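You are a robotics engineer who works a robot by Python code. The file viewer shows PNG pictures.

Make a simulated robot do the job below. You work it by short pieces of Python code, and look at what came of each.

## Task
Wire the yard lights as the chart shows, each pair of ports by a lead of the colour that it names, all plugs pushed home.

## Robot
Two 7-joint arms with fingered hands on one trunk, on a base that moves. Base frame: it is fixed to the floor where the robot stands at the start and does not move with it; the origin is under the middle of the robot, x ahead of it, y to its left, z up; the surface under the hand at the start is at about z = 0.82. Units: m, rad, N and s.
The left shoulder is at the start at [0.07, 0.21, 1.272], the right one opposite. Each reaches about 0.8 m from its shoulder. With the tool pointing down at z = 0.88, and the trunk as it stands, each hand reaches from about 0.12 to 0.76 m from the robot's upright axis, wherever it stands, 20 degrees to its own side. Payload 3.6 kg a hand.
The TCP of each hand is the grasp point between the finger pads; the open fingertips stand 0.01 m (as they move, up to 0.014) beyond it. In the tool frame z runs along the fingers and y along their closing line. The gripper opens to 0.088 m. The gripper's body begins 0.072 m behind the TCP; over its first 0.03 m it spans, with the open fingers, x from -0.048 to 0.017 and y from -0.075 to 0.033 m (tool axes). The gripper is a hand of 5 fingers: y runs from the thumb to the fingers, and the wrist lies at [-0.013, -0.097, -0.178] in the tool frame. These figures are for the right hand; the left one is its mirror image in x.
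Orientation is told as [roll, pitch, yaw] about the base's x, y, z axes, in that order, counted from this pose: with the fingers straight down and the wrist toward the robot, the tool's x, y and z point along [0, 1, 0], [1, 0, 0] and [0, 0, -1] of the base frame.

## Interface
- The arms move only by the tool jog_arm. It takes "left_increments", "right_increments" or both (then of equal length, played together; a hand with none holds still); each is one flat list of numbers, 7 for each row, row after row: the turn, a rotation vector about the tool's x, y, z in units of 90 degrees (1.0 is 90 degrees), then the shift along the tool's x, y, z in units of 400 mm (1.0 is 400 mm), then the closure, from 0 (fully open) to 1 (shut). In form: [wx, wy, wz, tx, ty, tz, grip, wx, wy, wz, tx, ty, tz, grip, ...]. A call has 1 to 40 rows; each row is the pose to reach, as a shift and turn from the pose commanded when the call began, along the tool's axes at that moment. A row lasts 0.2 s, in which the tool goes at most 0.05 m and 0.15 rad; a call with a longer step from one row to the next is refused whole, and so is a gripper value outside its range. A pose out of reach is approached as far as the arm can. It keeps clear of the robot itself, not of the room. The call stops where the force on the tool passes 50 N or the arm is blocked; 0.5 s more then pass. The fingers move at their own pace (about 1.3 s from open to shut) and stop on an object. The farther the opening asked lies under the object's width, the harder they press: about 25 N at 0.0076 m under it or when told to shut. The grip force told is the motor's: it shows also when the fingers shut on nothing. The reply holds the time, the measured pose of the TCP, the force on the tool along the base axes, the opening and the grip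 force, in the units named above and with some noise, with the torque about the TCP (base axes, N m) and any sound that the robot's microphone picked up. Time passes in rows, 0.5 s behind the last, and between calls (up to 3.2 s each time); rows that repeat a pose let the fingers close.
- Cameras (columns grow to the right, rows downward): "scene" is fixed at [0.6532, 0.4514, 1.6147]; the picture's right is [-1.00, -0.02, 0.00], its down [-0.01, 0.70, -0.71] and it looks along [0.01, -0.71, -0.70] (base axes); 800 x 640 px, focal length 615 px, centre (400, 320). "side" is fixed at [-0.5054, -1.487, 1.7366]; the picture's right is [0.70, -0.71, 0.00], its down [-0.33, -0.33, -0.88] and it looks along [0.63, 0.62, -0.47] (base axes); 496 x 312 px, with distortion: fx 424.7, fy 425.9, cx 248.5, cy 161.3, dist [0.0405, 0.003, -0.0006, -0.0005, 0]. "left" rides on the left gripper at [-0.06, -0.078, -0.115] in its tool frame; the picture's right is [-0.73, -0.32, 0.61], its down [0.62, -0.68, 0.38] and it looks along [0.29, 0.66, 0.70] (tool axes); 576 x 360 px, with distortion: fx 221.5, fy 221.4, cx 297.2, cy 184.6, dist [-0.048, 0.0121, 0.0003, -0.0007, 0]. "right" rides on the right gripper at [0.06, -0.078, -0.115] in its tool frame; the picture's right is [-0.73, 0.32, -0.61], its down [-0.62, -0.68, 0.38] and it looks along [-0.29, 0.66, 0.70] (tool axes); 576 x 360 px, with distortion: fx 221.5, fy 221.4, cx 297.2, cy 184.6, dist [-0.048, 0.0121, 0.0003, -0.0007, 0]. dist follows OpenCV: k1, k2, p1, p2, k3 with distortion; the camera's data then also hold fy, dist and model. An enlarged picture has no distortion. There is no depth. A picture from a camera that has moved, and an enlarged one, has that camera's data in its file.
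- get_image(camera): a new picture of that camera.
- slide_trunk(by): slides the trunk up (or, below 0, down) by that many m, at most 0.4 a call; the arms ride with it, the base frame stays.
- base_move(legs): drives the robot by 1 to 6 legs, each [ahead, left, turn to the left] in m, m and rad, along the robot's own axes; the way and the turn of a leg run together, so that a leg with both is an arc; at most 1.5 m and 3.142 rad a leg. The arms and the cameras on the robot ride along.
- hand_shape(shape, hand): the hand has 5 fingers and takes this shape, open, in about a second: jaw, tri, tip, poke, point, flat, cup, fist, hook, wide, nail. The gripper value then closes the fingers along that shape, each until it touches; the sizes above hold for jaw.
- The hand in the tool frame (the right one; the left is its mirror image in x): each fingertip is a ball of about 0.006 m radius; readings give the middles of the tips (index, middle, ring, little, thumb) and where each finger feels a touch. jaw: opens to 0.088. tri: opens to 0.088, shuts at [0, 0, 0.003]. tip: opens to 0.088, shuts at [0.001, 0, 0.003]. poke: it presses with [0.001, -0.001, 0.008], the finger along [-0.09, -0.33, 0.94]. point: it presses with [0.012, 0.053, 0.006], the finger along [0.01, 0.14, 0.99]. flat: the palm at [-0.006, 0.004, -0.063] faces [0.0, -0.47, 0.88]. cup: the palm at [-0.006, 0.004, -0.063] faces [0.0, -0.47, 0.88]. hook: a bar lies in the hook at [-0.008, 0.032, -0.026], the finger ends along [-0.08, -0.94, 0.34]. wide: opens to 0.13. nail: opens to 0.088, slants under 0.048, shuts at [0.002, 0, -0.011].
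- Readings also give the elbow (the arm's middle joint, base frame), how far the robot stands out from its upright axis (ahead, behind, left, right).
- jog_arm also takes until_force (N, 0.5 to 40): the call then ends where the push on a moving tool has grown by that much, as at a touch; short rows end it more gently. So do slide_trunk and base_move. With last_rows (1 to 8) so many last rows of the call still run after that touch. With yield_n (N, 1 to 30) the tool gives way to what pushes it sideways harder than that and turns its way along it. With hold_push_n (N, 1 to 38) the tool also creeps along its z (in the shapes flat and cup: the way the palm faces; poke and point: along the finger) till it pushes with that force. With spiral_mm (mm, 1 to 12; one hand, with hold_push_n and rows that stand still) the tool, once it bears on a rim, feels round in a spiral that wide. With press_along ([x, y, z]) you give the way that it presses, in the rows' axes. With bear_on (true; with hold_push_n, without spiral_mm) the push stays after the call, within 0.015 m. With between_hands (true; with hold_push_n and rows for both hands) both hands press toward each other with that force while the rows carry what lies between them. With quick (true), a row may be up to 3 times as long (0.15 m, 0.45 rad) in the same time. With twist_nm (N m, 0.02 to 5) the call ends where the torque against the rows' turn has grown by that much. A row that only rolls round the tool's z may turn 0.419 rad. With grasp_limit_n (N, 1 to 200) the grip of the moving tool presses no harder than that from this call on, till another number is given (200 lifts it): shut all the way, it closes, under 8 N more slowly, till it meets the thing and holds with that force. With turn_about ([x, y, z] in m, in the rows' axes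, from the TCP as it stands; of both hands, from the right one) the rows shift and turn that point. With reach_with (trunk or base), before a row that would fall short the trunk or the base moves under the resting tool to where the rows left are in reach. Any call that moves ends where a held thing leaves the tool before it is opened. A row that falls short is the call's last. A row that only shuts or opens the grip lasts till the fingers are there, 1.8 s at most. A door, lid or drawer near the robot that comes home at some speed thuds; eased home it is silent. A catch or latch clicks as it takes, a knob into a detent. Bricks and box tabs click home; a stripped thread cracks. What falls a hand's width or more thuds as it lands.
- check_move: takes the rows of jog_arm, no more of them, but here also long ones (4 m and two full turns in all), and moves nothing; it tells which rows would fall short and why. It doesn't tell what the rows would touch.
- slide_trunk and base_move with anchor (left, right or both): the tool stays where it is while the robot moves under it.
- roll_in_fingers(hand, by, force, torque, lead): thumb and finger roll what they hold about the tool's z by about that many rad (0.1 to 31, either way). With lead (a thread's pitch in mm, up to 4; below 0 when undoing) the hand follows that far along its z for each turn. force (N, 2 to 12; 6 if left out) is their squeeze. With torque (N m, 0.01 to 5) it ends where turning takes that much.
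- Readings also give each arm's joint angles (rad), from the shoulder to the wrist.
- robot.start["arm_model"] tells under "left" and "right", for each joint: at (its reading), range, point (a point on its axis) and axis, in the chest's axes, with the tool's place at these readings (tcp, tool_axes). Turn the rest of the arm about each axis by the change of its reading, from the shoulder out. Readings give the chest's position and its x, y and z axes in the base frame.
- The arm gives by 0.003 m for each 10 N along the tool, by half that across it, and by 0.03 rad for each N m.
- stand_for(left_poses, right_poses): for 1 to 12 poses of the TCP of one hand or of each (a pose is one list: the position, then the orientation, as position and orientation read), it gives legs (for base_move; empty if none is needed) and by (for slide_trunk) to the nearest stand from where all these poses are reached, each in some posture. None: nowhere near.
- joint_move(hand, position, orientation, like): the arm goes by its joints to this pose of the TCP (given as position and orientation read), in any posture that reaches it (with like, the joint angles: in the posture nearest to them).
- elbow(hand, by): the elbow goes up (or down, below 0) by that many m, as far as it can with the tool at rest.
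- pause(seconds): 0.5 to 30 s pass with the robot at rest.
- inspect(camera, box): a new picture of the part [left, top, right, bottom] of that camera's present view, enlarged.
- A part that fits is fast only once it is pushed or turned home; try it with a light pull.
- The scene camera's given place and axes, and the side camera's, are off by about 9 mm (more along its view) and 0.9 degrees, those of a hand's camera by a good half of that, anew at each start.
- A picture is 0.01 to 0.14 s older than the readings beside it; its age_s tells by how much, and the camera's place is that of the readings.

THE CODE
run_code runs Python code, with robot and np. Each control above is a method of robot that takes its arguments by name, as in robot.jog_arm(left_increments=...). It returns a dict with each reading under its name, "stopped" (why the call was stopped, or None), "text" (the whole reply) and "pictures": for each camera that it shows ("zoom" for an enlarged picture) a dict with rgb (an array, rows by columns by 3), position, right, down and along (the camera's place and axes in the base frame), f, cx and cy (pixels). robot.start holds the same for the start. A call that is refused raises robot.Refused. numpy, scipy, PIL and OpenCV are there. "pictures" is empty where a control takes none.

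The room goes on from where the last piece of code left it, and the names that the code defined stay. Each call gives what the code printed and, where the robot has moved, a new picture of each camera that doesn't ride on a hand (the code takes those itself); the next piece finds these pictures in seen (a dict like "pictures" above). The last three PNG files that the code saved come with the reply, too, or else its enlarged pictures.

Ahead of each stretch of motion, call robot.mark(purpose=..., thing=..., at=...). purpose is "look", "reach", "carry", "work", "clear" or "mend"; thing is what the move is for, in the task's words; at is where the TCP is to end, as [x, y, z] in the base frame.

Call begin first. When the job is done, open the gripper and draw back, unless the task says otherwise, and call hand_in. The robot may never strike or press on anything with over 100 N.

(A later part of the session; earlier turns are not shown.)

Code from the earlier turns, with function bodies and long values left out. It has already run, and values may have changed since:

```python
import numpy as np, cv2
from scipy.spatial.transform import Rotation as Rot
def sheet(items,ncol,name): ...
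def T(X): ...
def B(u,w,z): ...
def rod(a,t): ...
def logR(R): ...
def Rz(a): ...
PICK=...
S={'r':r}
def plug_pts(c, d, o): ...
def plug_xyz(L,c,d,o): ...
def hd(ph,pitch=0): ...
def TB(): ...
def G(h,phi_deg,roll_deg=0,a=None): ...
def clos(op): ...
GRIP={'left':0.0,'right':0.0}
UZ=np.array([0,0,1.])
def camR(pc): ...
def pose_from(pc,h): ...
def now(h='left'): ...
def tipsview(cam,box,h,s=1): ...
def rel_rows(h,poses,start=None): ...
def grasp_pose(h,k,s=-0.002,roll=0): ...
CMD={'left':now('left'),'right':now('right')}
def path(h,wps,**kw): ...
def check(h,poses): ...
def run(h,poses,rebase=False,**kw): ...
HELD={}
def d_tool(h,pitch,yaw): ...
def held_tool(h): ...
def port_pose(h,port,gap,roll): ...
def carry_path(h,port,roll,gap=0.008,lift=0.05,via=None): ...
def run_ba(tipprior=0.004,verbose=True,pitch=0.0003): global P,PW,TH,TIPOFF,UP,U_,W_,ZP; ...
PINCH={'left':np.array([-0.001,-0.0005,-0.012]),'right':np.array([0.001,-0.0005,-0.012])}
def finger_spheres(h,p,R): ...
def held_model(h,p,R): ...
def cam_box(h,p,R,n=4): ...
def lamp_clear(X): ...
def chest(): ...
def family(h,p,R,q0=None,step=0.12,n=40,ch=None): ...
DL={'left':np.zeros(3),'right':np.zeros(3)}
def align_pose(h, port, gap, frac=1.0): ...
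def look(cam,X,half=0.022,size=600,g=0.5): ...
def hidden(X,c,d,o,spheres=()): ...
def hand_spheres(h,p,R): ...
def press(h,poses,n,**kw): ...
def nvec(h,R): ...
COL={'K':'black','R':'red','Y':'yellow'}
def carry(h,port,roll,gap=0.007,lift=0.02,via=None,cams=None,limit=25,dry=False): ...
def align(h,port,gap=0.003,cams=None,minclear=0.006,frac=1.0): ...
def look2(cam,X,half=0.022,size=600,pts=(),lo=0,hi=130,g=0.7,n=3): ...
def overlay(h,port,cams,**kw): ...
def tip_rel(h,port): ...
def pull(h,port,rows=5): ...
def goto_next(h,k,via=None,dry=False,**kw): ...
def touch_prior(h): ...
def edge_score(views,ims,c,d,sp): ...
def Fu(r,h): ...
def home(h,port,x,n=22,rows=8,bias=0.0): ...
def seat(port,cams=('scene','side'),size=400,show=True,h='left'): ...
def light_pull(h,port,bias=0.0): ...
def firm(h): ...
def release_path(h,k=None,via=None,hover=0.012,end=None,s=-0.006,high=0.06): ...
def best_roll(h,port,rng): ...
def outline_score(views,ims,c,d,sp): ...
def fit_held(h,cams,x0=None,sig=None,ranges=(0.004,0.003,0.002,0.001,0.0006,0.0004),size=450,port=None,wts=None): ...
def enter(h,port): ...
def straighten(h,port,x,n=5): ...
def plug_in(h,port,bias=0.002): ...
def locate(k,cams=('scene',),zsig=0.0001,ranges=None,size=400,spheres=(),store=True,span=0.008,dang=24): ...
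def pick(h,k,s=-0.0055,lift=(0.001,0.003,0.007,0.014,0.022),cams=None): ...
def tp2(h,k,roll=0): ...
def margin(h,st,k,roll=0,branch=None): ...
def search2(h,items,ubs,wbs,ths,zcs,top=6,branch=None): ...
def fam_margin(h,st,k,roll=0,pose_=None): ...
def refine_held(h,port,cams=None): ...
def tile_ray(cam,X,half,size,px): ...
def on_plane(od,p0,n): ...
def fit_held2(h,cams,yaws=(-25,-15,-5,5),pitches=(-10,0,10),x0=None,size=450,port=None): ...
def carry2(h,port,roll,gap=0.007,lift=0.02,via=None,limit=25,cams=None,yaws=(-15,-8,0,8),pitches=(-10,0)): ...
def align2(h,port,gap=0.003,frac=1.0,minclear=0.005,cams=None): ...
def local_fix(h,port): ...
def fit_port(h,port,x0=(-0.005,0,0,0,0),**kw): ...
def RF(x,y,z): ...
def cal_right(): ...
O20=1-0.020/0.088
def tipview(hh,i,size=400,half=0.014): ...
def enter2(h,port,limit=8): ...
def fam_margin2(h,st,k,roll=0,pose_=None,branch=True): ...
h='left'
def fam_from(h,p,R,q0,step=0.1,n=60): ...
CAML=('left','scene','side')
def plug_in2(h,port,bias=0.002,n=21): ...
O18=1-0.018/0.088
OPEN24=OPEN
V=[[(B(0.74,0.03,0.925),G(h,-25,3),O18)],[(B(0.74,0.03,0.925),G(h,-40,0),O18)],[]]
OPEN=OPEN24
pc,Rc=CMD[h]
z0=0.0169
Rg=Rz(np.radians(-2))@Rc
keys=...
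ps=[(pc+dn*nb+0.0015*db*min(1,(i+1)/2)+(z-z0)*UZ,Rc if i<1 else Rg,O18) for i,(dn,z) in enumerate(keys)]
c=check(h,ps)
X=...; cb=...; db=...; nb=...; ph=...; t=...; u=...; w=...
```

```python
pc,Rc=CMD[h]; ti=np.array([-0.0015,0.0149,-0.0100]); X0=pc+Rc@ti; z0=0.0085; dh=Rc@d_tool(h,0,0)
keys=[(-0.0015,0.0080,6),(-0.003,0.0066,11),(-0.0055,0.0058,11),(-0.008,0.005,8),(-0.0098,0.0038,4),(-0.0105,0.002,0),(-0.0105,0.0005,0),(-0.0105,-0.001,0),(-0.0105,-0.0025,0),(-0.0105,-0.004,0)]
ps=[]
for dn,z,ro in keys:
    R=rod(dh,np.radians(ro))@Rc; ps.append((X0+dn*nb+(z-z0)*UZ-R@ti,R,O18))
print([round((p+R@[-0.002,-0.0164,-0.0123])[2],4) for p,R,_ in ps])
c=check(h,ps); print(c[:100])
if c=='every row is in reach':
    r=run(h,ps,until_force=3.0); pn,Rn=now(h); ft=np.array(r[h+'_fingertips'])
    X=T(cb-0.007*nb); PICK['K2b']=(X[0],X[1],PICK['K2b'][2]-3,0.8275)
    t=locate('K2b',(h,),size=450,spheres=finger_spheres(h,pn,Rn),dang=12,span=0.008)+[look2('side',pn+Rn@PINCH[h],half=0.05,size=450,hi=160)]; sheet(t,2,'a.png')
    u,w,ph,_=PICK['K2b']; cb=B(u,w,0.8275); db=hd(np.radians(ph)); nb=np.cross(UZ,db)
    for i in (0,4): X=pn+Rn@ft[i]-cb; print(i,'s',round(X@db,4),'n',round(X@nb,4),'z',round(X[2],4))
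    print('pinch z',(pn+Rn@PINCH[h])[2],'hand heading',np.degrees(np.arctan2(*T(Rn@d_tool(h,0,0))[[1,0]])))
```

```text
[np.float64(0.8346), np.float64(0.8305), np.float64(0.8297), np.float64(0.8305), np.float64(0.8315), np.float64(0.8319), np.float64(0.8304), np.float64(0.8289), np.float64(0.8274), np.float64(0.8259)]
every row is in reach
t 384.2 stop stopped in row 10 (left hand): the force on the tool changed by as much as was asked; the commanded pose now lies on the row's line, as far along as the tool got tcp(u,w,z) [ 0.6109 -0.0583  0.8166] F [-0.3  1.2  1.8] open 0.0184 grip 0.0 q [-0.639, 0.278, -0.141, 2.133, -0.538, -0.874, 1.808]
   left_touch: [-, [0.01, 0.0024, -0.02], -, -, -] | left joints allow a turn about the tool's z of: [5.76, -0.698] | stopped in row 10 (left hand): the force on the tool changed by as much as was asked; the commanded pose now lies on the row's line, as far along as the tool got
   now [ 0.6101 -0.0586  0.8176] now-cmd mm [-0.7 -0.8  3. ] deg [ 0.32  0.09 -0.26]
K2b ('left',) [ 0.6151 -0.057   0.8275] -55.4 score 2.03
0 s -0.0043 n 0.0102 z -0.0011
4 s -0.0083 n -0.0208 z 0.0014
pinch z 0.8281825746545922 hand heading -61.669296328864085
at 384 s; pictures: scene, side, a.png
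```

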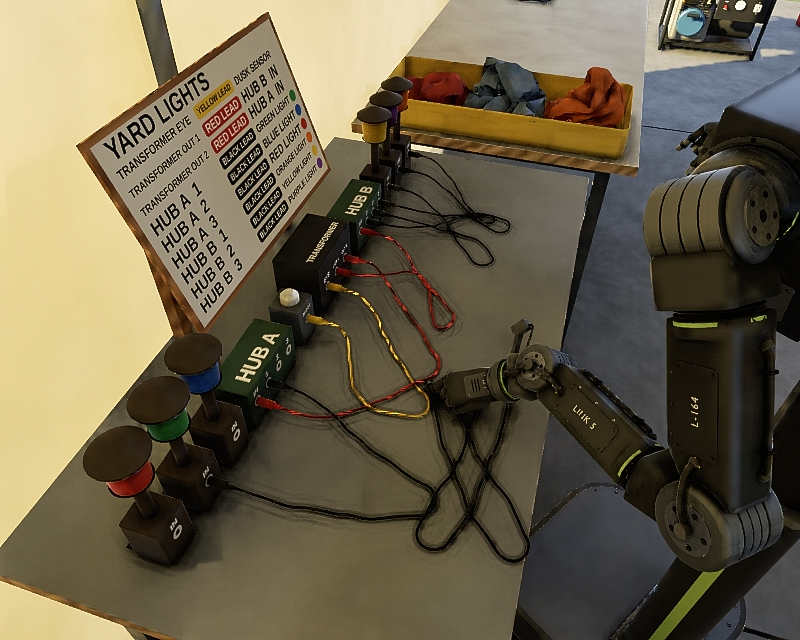

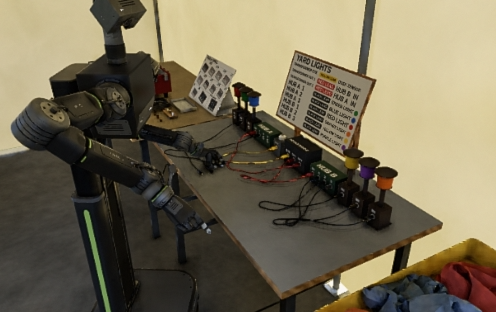

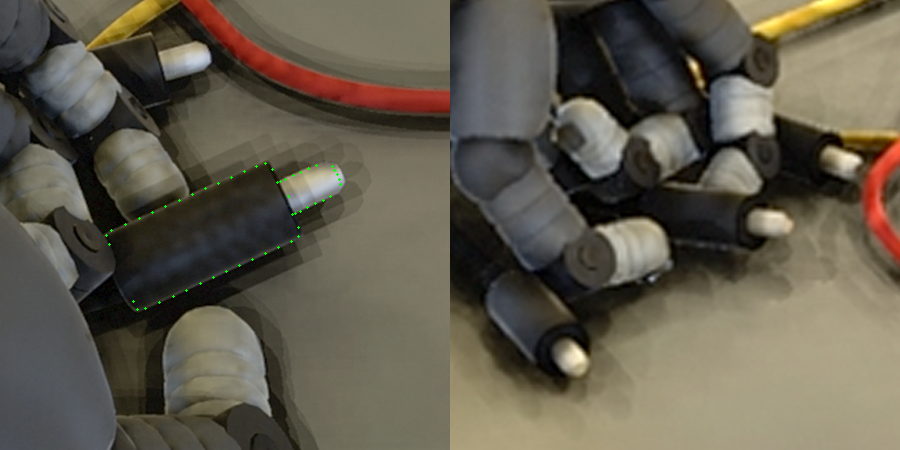

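```python
def close_lift(h,shift=np.zeros(3),lift=(0.001,0.003,0.007,0.014,0.022),k='black',down=0.0008,cams=None):
    p,R=CMD[h]; q=p-down*UZ
    r=run(h,[(q+shift*f,R,1.0) for f in (0.4,0.8,1,1)],grasp_limit_n=6); q=q+shift
    robot.mark(purpose='carry',thing='plug of the '+k+' lead',at=list(q+lift[-1]*UZ))
    r=run(h,[(q+dz*UZ,R,1.0) for dz in lift])
    if r['stopped'] or touch_prior(h) is None: print('NOT HELD?'); return None
    DL[h]=np.zeros(3)
    return fit_held2(h,cams or (h,'side'),yaws=(-8,0,8),pitches=(-8,2),x0=[0.004,0,0,0,0])
t=close_lift(h,shift=0.002*nb)
if t:
    sheet(t,2,'a.png'); x=HELD[h]; HELD[h]=np.array([x[0]+0.0003,x[1],x[2],np.radians(-4.5),x[4]-np.radians(2)])
    for ro in (-5,-10):
      for via in ([(B(0.70,0.05,0.90),G(h,-25,0))],[(B(0.70,0.08,0.90),G(h,-10,-5))]): print(ro,end=' '); carry(h,'blue',ro,via=via,dry=True,gap=0.007)
```

```text
t 385.7 stop None tcp(u,w,z) [ 0.6117 -0.0569  0.8164] F [-0.   0.4  1.5] open 0.0087 grip 2.6 q [-0.635, 0.279, -0.138, 2.128, -0.534, -0.871, 1.81]
   left_touch: [[-0.0023, 0.0062, -0.0095], -, -, -, [-0.002, -0.0087, -0.0105]] | left joints allow a turn about the tool's z of: [5.76, -0.698]
   now [ 0.6112 -0.0581  0.8164] now-cmd mm [-0.6 -0.7 -0.4] deg [-0.12 -0.07  0.04]
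t 387.3 stop None tcp(u,w,z) [ 0.6133 -0.0591  0.838 ] F [ 0.5 -0.4 -0.4] open 0.0075 grip 2.9 q [-0.639, 0.288, -0.133, 2.203, -0.499, -0.932, 1.768]
   left_touch: [[-0.0022, 0.0052, -0.01], -, -, -, [-0.0025, -0.0084, -0.0103]] | left joints allow a turn about the tool's z of: [5.585, -0.698]
   now [ 0.613  -0.0592  0.8371] now-cmd mm [ 1.3 -1.8 -1.7] deg [-0.11  0.    0.14]
[(3.62, -10.0, -8.0), (3.58, -7.0, -7.0), (3.54, -8.0, -7.0), (3.23, 14.0, 5.0), (3.16, 8.0, 2.0)]
held [ 5.  -0.5  1.4] [-10.4  -8.2] tip [ 0.6204 -0.0825  0.8531] dir [ 0.338 -0.924  0.178]
-5 16 every row is in reach lamp clearance 38
-5 17 every row is in reach lamp clearance 38
-10 16 every row is in reach lamp clearance 26
-10 17 every row is in reach lamp clearance 26
at 387 s; pictures: scene, side, a.png
```

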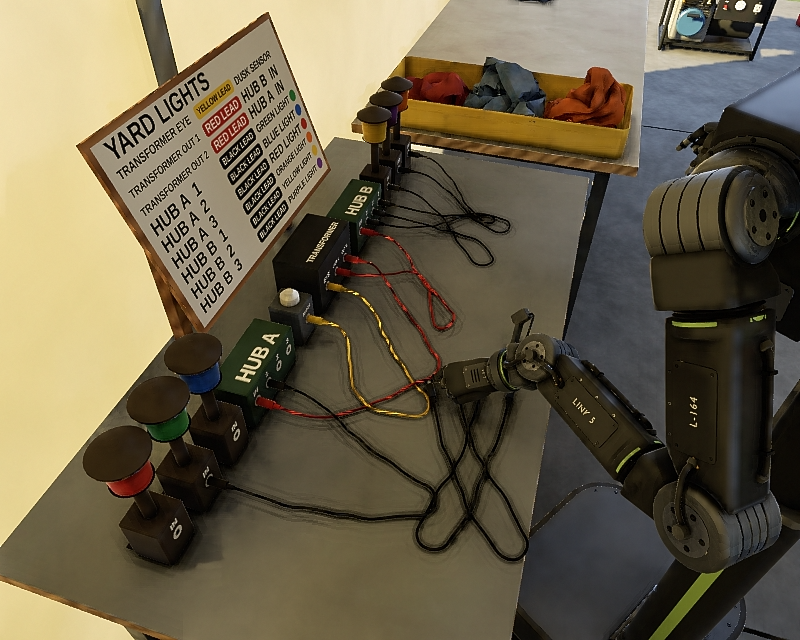

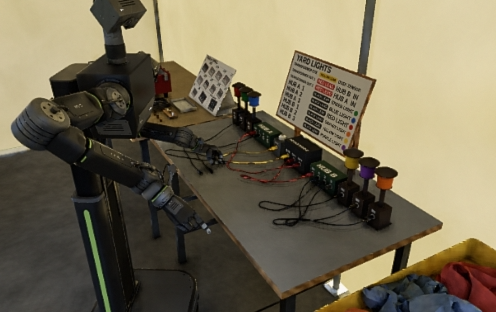

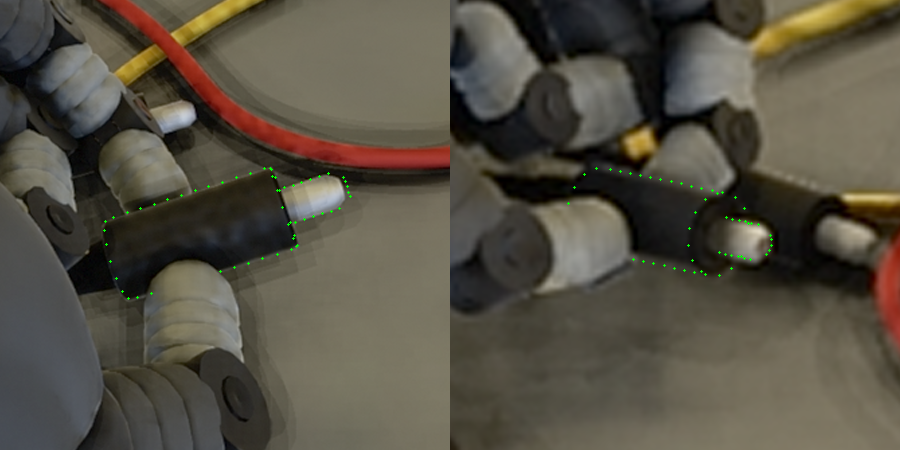

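```python
HELD[h]=np.array([0.005,-0.002,0.0018,np.radians(-5),np.radians(-3)])
t=carry2(h,'blue',-8,gap=0.007,lift=0.025,via=[(B(0.70,0.06,0.90),G(h,-20,-3))],limit=18,cams=CAML,yaws=(-10,-2,6),pitches=(-12,-2))
if t: sheet(t+[cv2.resize(x,(450,450)) for x in overlay(h,'blue',CAML,size=500)],3,'a.png')
```

```text
16 every row is in reach lamp clearance 34
t 391.4 stop None tcp(u,w,z) [0.8589 0.1691 0.8527] F [ 0.2 -0.4 -1.1] open 0.0069 grip 8.1 q [0.213, 0.194, 0.623, 1.482, -0.483, -1.347, 1.742]
   left_touch: [[-0.0028, 0.0054, -0.0112], -, -, -, [-0.0019, -0.0081, -0.0125]] | left joints allow a turn about the tool's z of: [6.283, -2.618]
   now [0.8579 0.1686 0.8536] now-cmd mm [ 0.5 -0.7 -1.2] deg [-0.52  0.25 -0.33]
[-0.0024, 0.0081, -0.0095] [-0.0023, -0.0126, -0.0123]
rings {'green': 16, 'blue': 48, 'AIN': 22} DL mm [0.4 0.3 0.6] res 0.22
[(4.47, -9.0, -6.0), (4.47, -10.0, -6.0), (4.42, -10.0, -6.0), (4.41, -9.0, -5.0), (4.31, -10.0, -6.0)]
held [ 4.9 -1.3  2.6] [-9.3 -5.6] tip [-6.2 -0.6  2.2] dir [ 0.996 -0.04   0.077]
at 391 s; pictures: scene, side, a.png
```

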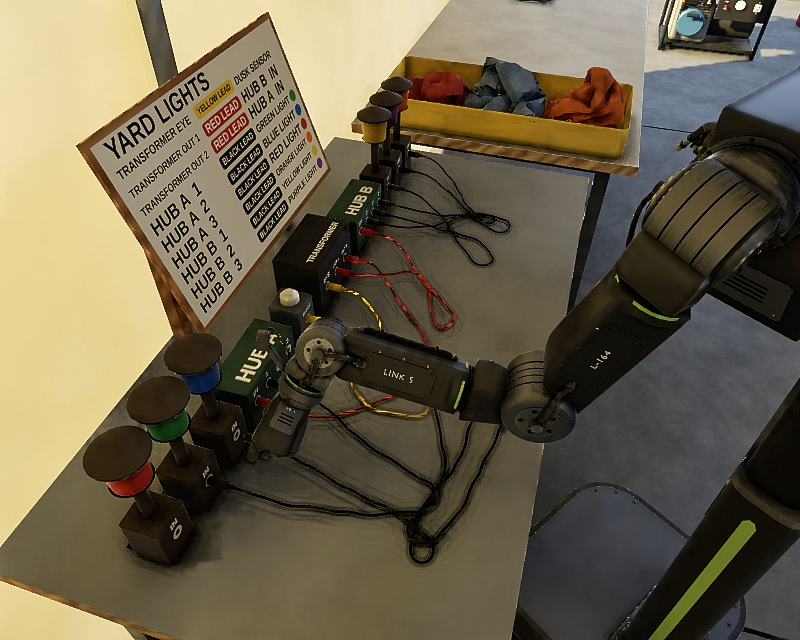

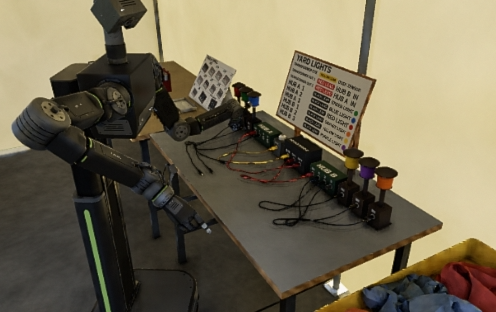

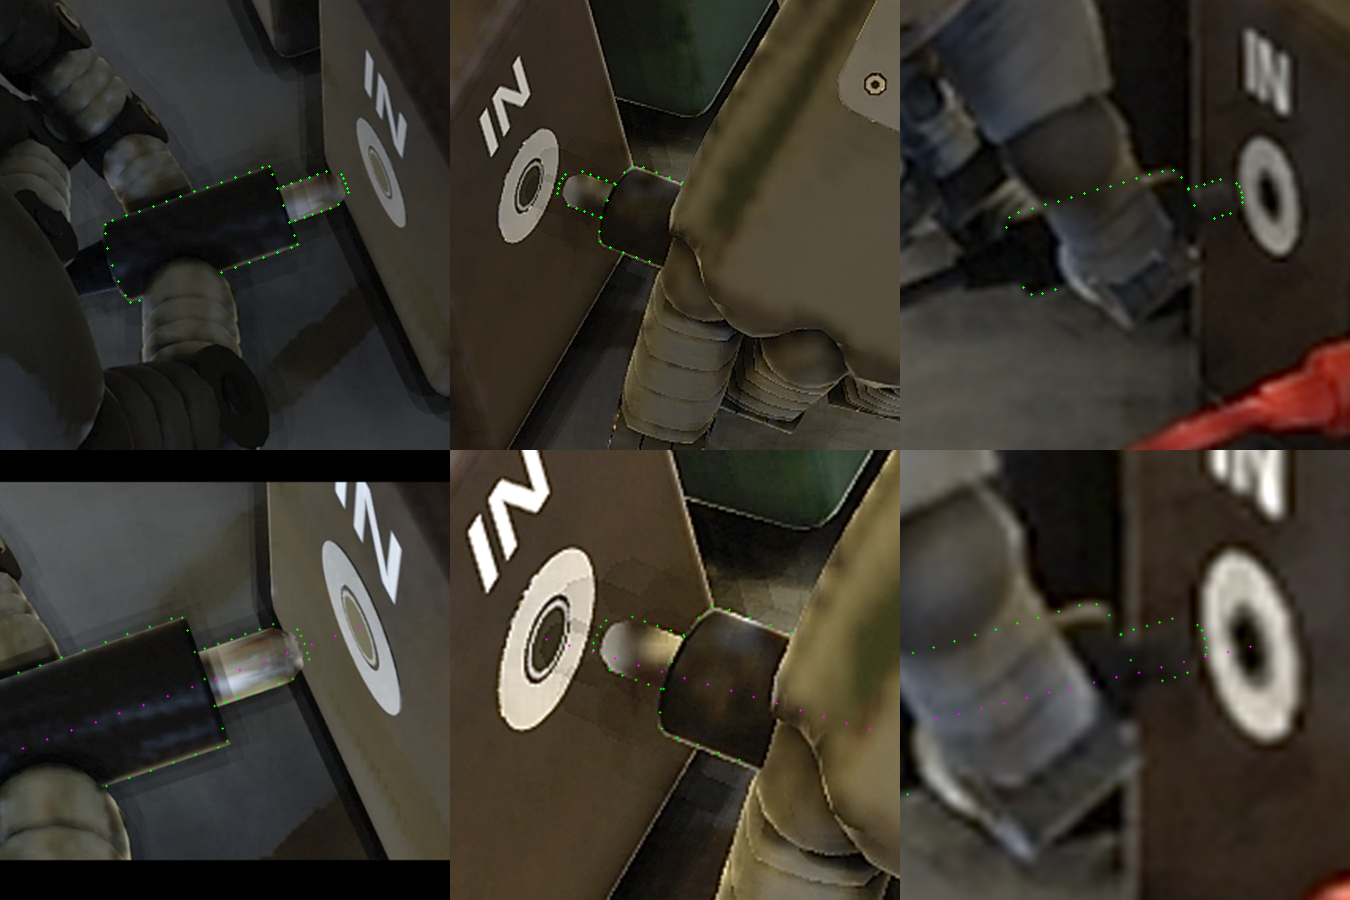

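```python
t=align2(h,'blue',frac=0.7,cams=CAML); sheet(t,3,'b.png')
tp,d=tip_rel(h,'blue')
if np.hypot(tp[1],tp[2])<0.002: plug_in2(h,'blue')
```

```text
frac 0.7 clear 32 3
t 392.1 stop None tcp(u,w,z) [0.8609 0.1683 0.8523] F [-1.   0.2 -0.5] open 0.0069 grip 8.1 q [0.257, 0.209, 0.616, 1.428, -0.511, -1.396, 1.745]
   left_mean force: [-0.34, 0.38, -0.75] | left_touch: [[-0.0031, 0.0052, -0.011], -, -, -, [-0.002, -0.0078, -0.0115]] | right_mean force: [-0.04, 0.12, 0.31] | left joints allow a turn about the tool's z of: [6.283, -2.443]
   now [0.8592 0.1683 0.8524] now-cmd mm [-0.7 -0.9 -1.7] deg [-0.2   0.1  -0.29]
rings {'green': 16, 'blue': 48, 'AIN': 20} DL mm [1.7 0.4 0.1] res 0.14
[(4.6, -10.0, -6.0), (4.59, -11.0, -6.0), (4.55, -11.0, -6.0), (4.54, -10.0, -6.0), (4.54, -11.0, -6.0)]
held [ 5.1 -1.3  2.3] [-10.4  -6.1] tip [-2.7 -0.3 -0.6] dir [ 0.999 -0.018  0.045]
t 393.9 stop stopped in row 6 (left hand): the force on the tool changed by as much as was asked; the commanded pose now lies on the row's line, as far along as the tool got tcp(u,w,z) [0.8696 0.1704 0.8524] F [ 0.8 -1.  -0.3] open 0.0063 grip 19.7 q [0.302, 0.194, 0.654, 1.393, -0.553, -1.368, 1.714]
   left_touch: [[-0.0031, 0.0051, -0.0109], -, -, -, [-0.0014, -0.0067, -0.0115]] | left joints allow a turn about the tool's z of: [6.283, -2.269] | stopped in row 6 (left hand): the force on the tool changed by as much as was asked; the commanded pose now lies on the row's line, as far along as the tool got
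   now [0.8668 0.1699 0.8515] now-cmd mm [-6.   0.7 -4.9] deg [-0.14  0.16 -0.25]
rings {'green': 14, 'blue': 38, 'AIN': 20} DL mm [ 1.4 -0.3  0.8] res 0.13
scan -6.1 gap,w,z mm [-6.08  0.23 -0.09] yaw,pitch [-2.2  1.5] body centre rel mm [-19.6   1.   -0.6]
t 395.8 stop None tcp(u,w,z) [0.8758 0.1667 0.8535] F [-9.7  1.7 -1. ] open 0.0065 grip 24.8 q [0.339, 0.208, 0.646, 1.339, -0.564, -1.36, 1.726]
   left_mean force: [-9.29, 4.54, -0.89] | left_touch: [[-0.0025, 0.0062, -0.0106], -, -, -, [-0.0015, -0.0059, -0.0118]] | right_mean force: [-0.11, -0.26, 0.1] | left joints allow a turn about the tool's z of: [6.283, -2.094] | heard: snap
   now [0.875  0.1674 0.8529] now-cmd mm [8.3 0.3 0.7] deg [-0.01  0.04  0.24]
face edge-on, DL kept [ 1.4 -0.3  0.8]
scan -0.4 gap,w,z mm [-0.46  0.12  0.35] yaw,pitch [1.3 0.6] body centre rel mm [-14.   -0.2   0.2]
t 396.6 stop None tcp(u,w,z) [0.8757 0.1662 0.8519] F [-3.5  2.3 -0.7] open 0.0064 grip 25.2 q [0.332, 0.204, 0.648, 1.351, -0.564, -1.361, 1.724]
   left_touch: [[-0.003, 0.006, -0.011], -, -, -, [-0.002, -0.0073, -0.012]] | left joints allow a turn about the tool's z of: [6.283, -2.094]
   now [0.8749 0.1668 0.8537] now-cmd mm [ 4.5 -1.1  1. ] deg [-0.05  0.   -0.14]
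t 397.9 stop None tcp(u,w,z) [0.8757 0.1673 0.8529] F [1.  1.  0.6] open 0.0072 grip 18.6 q [0.325, 0.201, 0.649, 1.361, -0.56, -1.363, 1.719]
   left_touch: [[-0.0032, 0.0052, -0.0114], -, -, -, [-0.0026, -0.007, -0.0115]] | left joints allow a turn about the tool's z of: [6.283, -2.094]
   now [0.874  0.167  0.8533] now-cmd mm [ 1.4  0.1 -0.4] deg [-0.09 -0.14 -0.23]
face edge-on, DL kept [ 1.4 -0.3  0.8]
scan 0.0 gap,w,z mm [ 0.01 -0.24  0.31] yaw,pitch [0.8 4.1] body centre rel mm [-13.5  -0.4  -0.7]
OK
at 398 s; pictures: scene, side, b.png, a.png
```

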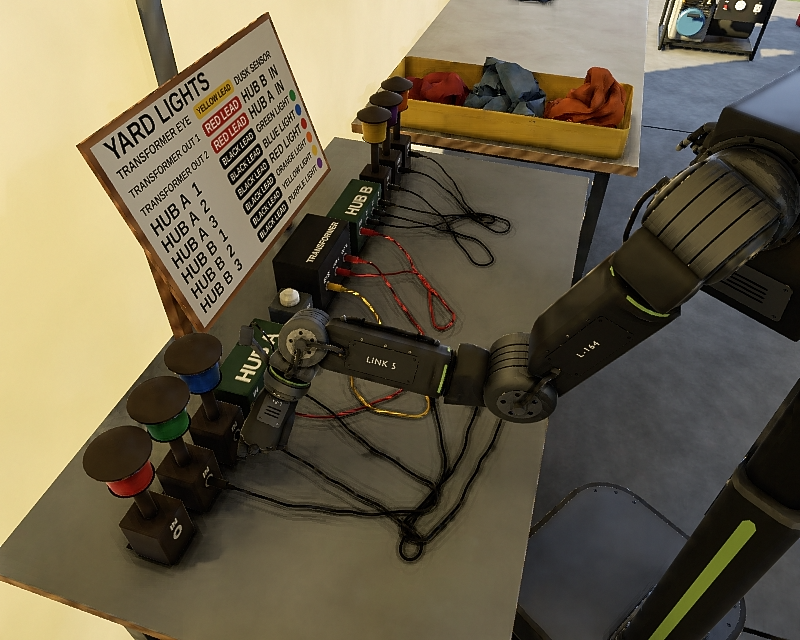

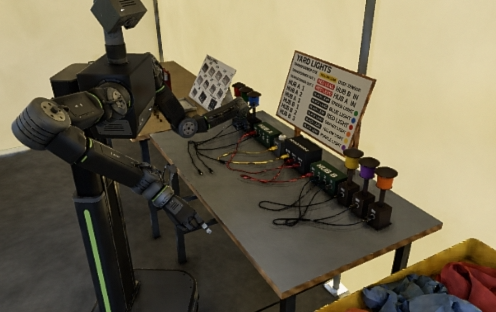

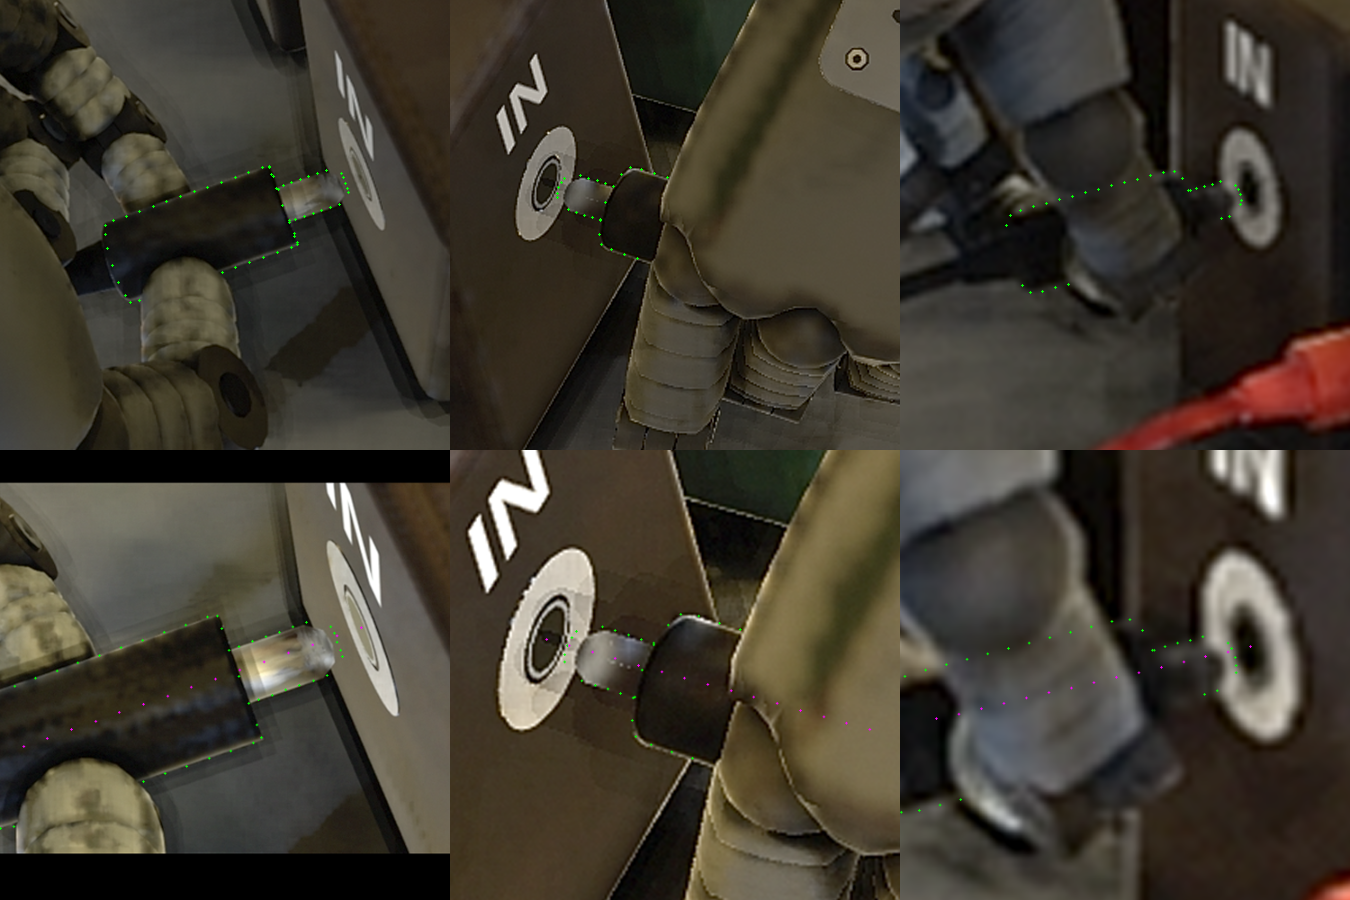

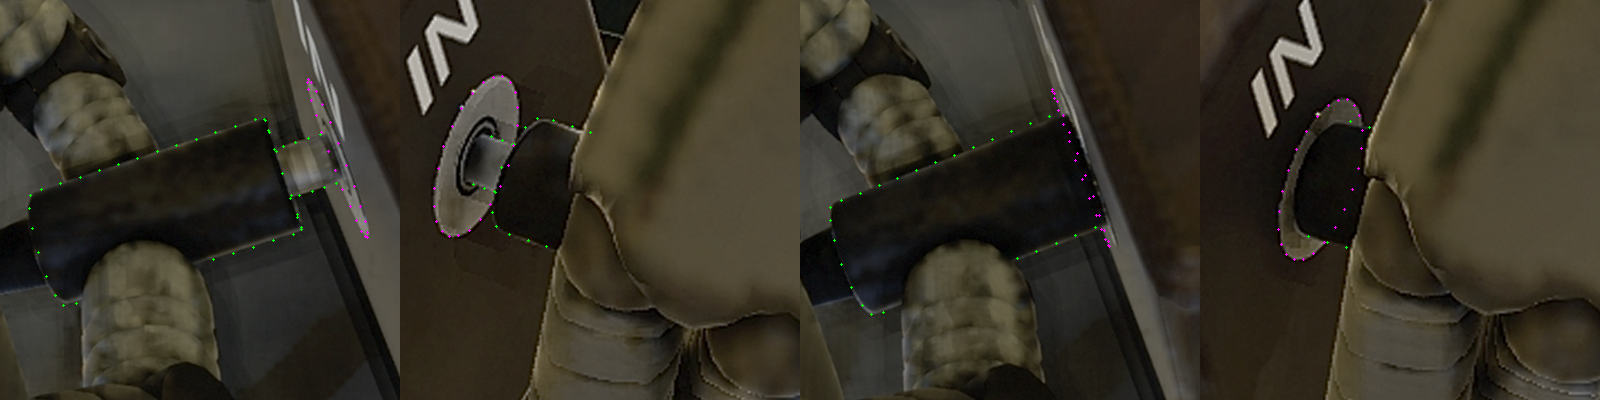

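```python
X=B(0.59,0.185,0.829)
a=look2('scene',X,half=0.065,size=1000,hi=110,g=0.6,n=4); b=look2('side',X,half=0.085,size=1000,hi=130,g=0.6,n=4)
sheet([a,b],2,'a.png')
t=locate('K2a',('side',),dang=24,span=0.008,size=500)+[look2('side',B(0.60,-0.04,0.8275),half=0.11,size=500,hi=150)]; sheet(t,2,'b.png')
```

```text
K2a ('side',) [ 0.642  -0.0294  0.8275] -56.6 score 1.92
at 398 s; pictures: a.png, b.png
```

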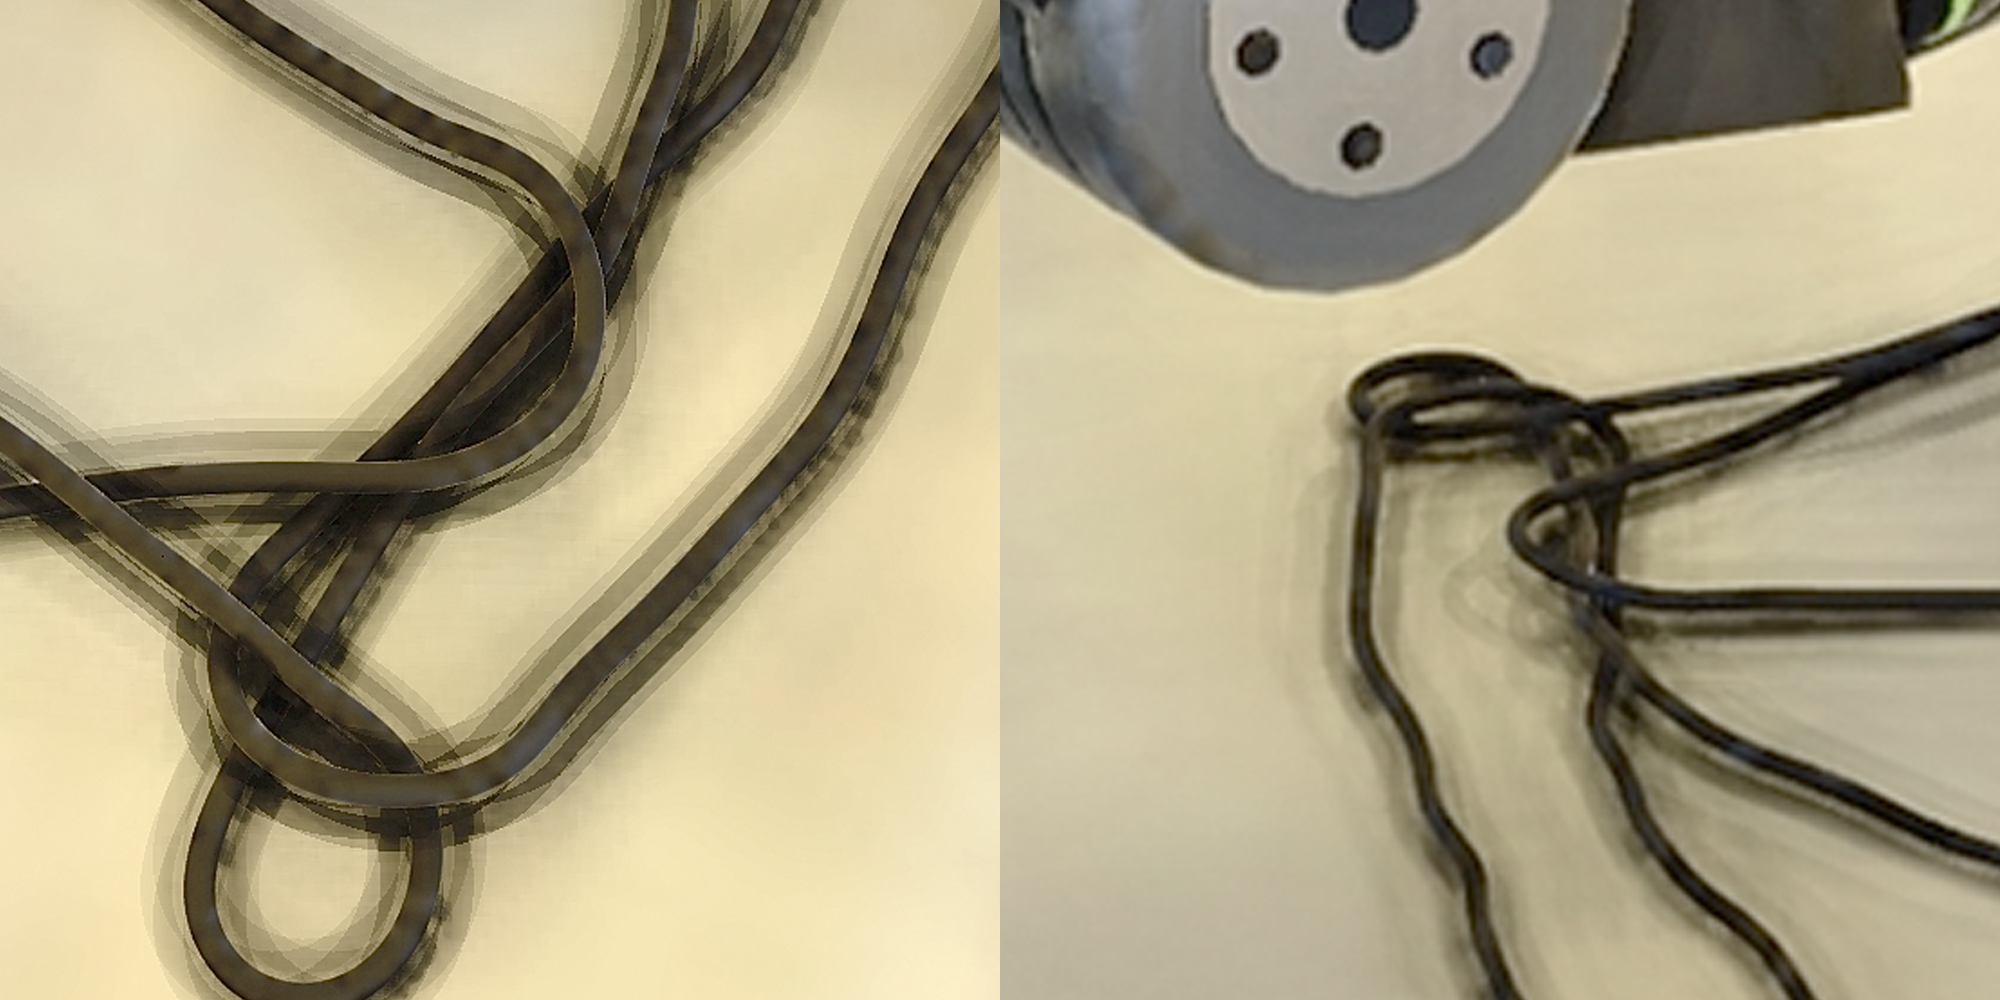

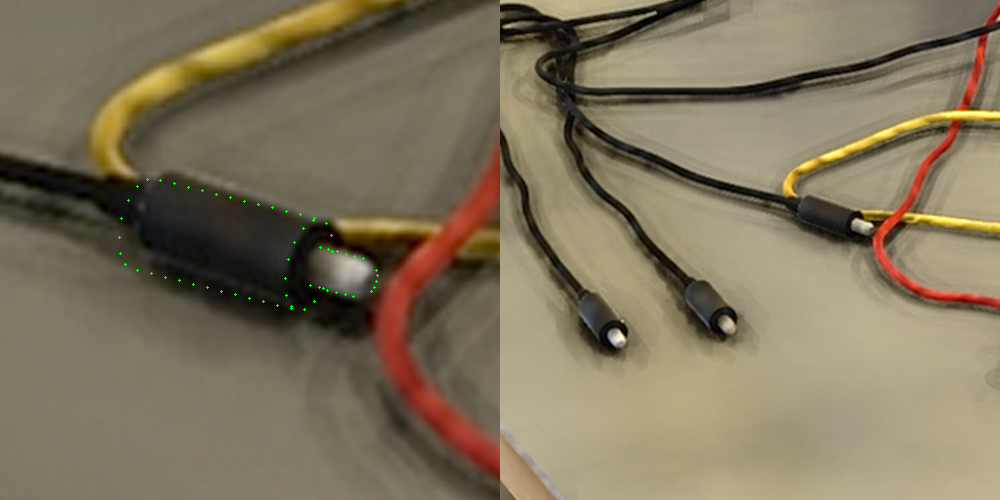

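```python
PICK['K2a']=(0.6435,-0.030,-64,0.8275)
OPEN=O20
V=[[(B(0.74,0.11,0.93),G(h,-25,-3),O20)],[(B(0.74,0.11,0.93),G(h,-40,0),O20)],[]]
t=None
for via in V:
    ps=release_path(h,'K2a',via=via,hover=0.016); c=check(h,ps); print(len(ps),c[:100])
    if c=='every row is in reach':
        t=goto_next(h,'K2a',via=via,hover=0.016); break
OPEN=OPEN24
if t:
    DL[h]=np.zeros(3); pn,Rn=now(h)
    t+=[look2('side',pn+Rn@PINCH[h],half=0.05,size=450,hi=160)]+[cv2.resize(x,(450,450)) for x in seat('blue')]; sheet(t,4,'a.png')
    u,w,ph,_=PICK['K2a']; cb=B(u,w,0.8275); db=hd(np.radians(ph)); nb=np.cross(UZ,db); ft=np.array(S['r'][h+'_fingertips'])
    for i in (0,4): X=pn+Rn@ft[i]-cb; print(i,'s',round(X@db,4),'n',round(X@nb,4),'z',round(X[2],4))
```

```text
18 every row is in reach
18 every row is in reach lamp clearance [34. 34. 34. 35. 55.] 34
t 403.3 stop None tcp(u,w,z) [ 0.6457 -0.0292  0.8334] F [0.  0.  0.1] open 0.0205 grip 0.1 q [-0.623, 0.208, 0.077, 2.152, -0.25, -0.808, 1.471]
   left joints allow a turn about the tool's z of: [5.411, -0.698]
   now [ 0.6466 -0.0296  0.8327] now-cmd mm [ 2.8 -0.1 -1.5] deg [0.16 0.2  0.48]
K2a ('left',) [ 0.6449 -0.0295  0.8275] -63.5 score 1.79
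blue gap,w,z mm [-0.57 -0.    0.44] yaw,pitch [0.6 1.5]
0 s -0.003 n 0.0172 z 0.0147
4 s -0.0038 n -0.0149 z 0.0158
at 403 s; pictures: scene, side, a.png
```

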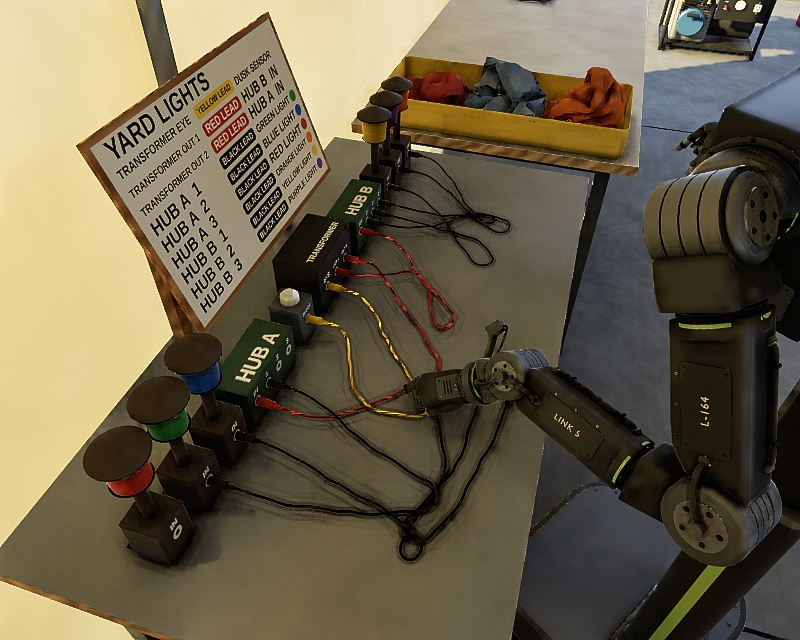

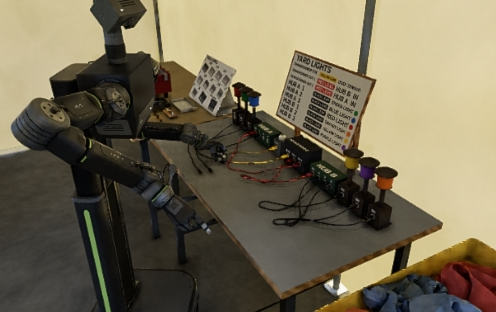

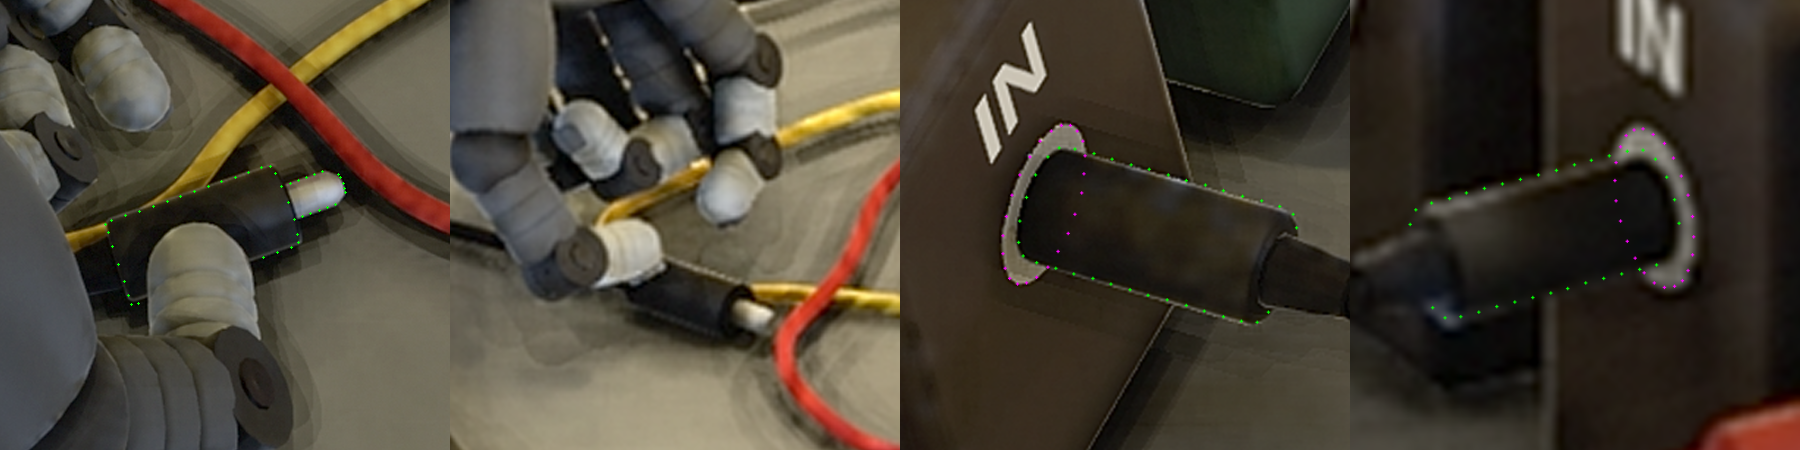

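```python
def descend(h,k,s=-0.0055,roll=0,dn=0.0):
    pg,Rg=grasp_pose(h,k,s=s,roll=roll); pg[2]+=0.8288-PICK[k][3]+0.014*np.sin(np.radians(abs(roll))); pg=pg+dn*np.cross(UZ,hd(np.radians(PICK[k][2])))
    pn,Rn=now(h); pc,Rc=CMD[h]; off=0.7*(pc-pn); off[2]=0
    g=GRIP[h]; zc=pc[2]-pg[2]; dzs=[z for z in (0.026,0.021,0.016,0.012,0.008,0.005,0.003) if z<zc-0.002]+[0.0015,0.0,-0.0015,-0.003,-0.004]
    ps=[]; nn=3 if zc>0.024 else 2
    for i,dz in enumerate(dzs):
        t=min(1,(i+1)/nn); q=pc+(pg+off-pc)*t; q[2]=pg[2]+dz; ps.append((q,Rc@Rot.from_rotvec(logR(Rc.T@Rg)*t).as_matrix(),g))
    robot.mark(purpose='reach',thing='plug of the '+COL[k[0]]+' lead',at=list(pg))
    r=run(h,ps,until_force=2.5); pn,Rn=now(h); dz=pn[2]-pg[2]; print('touch height',round(dz*1000,1))
    u,w,ph,_=PICK[k]; cb=B(u,w,0.8275); db=hd(np.radians(ph)); nb=np.cross(UZ,db); ft=np.array(r[h+'_fingertips'])
    for i in (0,4): X=pn+Rn@ft[i]-cb; print(i,'s',round(X@db,4),'n',round(X@nb,4),'z',round(X[2],4))
    return dz
dz=descend(h,'K2a',s=-0.0055,roll=6,dn=0.001); pn,Rn=now(h)
sheet(locate('K2a',(h,),size=500,spheres=finger_spheres(h,pn,Rn),dang=0,span=0.0)+[look2('side',pn+Rn@PINCH[h],half=0.04,size=500,hi=160)],2,'a.png')
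```

```text
t 405.5 stop None tcp(u,w,z) [ 0.6473 -0.0293  0.8179] F [0.9 0.7 1.8] open 0.0205 grip 0.0 q [-0.625, 0.223, 0.007, 2.072, -0.497, -0.717, 1.656]
   left_touch: [-, -, -, -, [0.0013, -0.0175, -0.0063]] | left joints allow a turn about the tool's z of: [5.411, -0.873]
   now [ 0.6465 -0.0288  0.8184] now-cmd mm [ 1.1 -0.3  2.6] deg [-0.07  0.07  0.05]
touch height -1.4
0 s -0.0038 n 0.0163 z 0.002
4 s -0.0046 n -0.0157 z -0.0003
K2a ('left',) [ 0.6434 -0.0283  0.8275] -59.4 score 1.8
at 406 s; pictures: scene, side, a.png
```

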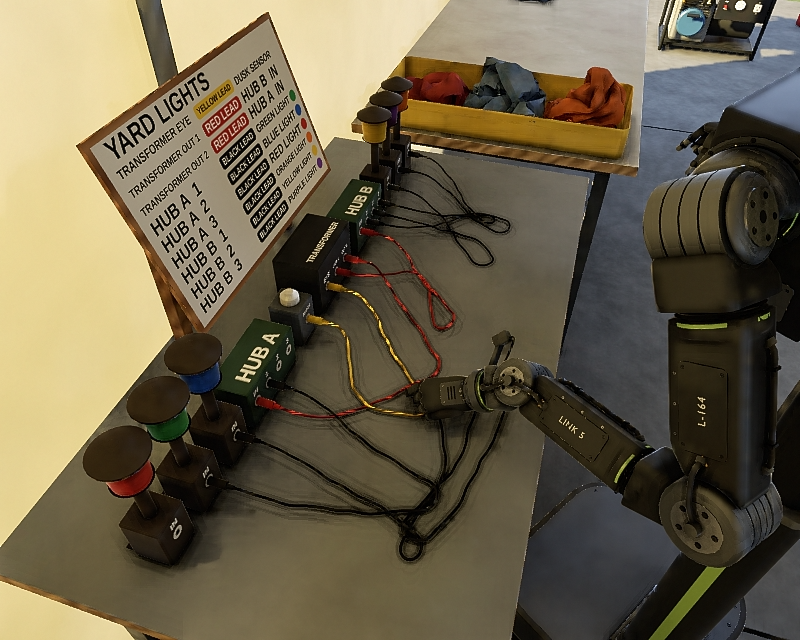

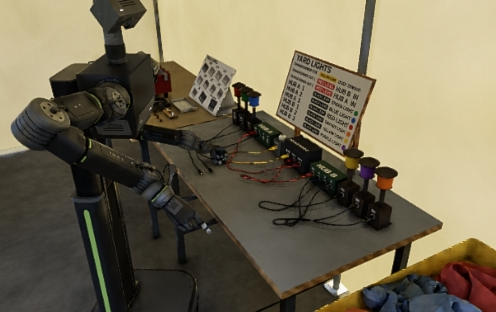

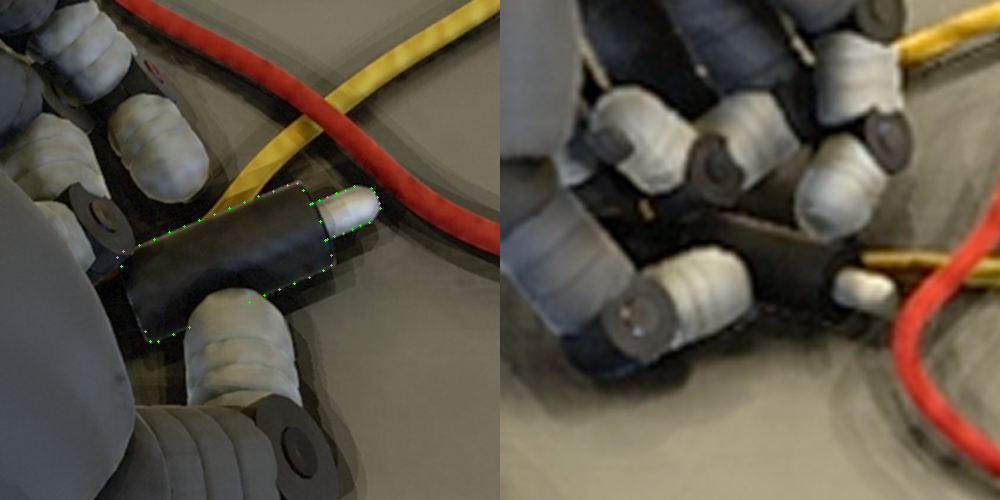

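```python
u,w,ph,_=PICK['K2a']; db=hd(np.radians(ph)); p,R=CMD[h]
r=run(h,[(p-0.0015*db+0.0003*UZ,R,O20),(p-0.003*db+0.0003*UZ,R,1.0),(p-0.003*db,R,1.0),(p-0.003*db,R,1.0)],grasp_limit_n=6)
q=p-0.003*db; robot.mark(purpose='carry',thing='plug of the black lead',at=list(q+0.026*UZ))
r=run(h,[(q+dz*UZ-bk*db,R,1.0) for dz,bk in ((0.002,0),(0.004,0.001),(0.008,0.002),(0.013,0.003),(0.020,0.003),(0.026,0.003))])
print(r[h+'_fingertips'])
if touch_prior(h) is not None:
    t=fit_held2(h,(h,'side'),yaws=(-8,0,8),pitches=(-8,2),x0=[0.004,0,0,0,0]); sheet(t,2,'a.png')
```

```text
t 407.1 stop None tcp(u,w,z) [ 0.6467 -0.028   0.8173] F [ 0.1 -0.3  4.9] open 0.0092 grip 6.1 q [-0.635, 0.225, 0.014, 2.073, -0.496, -0.709, 1.658]
   left_touch: [[-0.0033, 0.0047, -0.0106], -, -, -, [-0.0011, -0.011, -0.0091]] | left joints allow a turn about the tool's z of: [5.411, -0.873]
   now [ 0.6449 -0.0255  0.8176] now-cmd mm [1.  0.4 1.9] deg [ 0.01 -0.   -0.03]
t 409.2 stop stopped in row 6 (left hand): the held thing left the tool; the commanded pose is now the measured one tcp(u,w,z) [ 0.6434 -0.0242  0.8431] F [-0.2  0.   0.3] open 0.0 grip 3.1 q [-0.668, 0.26, 0.019, 2.173, -0.452, -0.778, 1.641]
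   left joints allow a turn about the tool's z of: [5.411, -0.873] | stopped in row 6 (left hand): the held thing left the tool; the commanded pose is now the measured one
   now [ 0.6439 -0.0235  0.8442] now-cmd mm [ 1.6 -0.2  2.4] deg [-0.12  0.06 -0.03]
[[-0.0024, 0.0044, -0.0093], [0.0067, -0.004, -0.0395], [0.021, -0.0068, -0.0469], [0.0313, -0.0075, -0.0525], [-0.0017, -0.007, -0.011]]
at 409 s; pictures: scene, side
```

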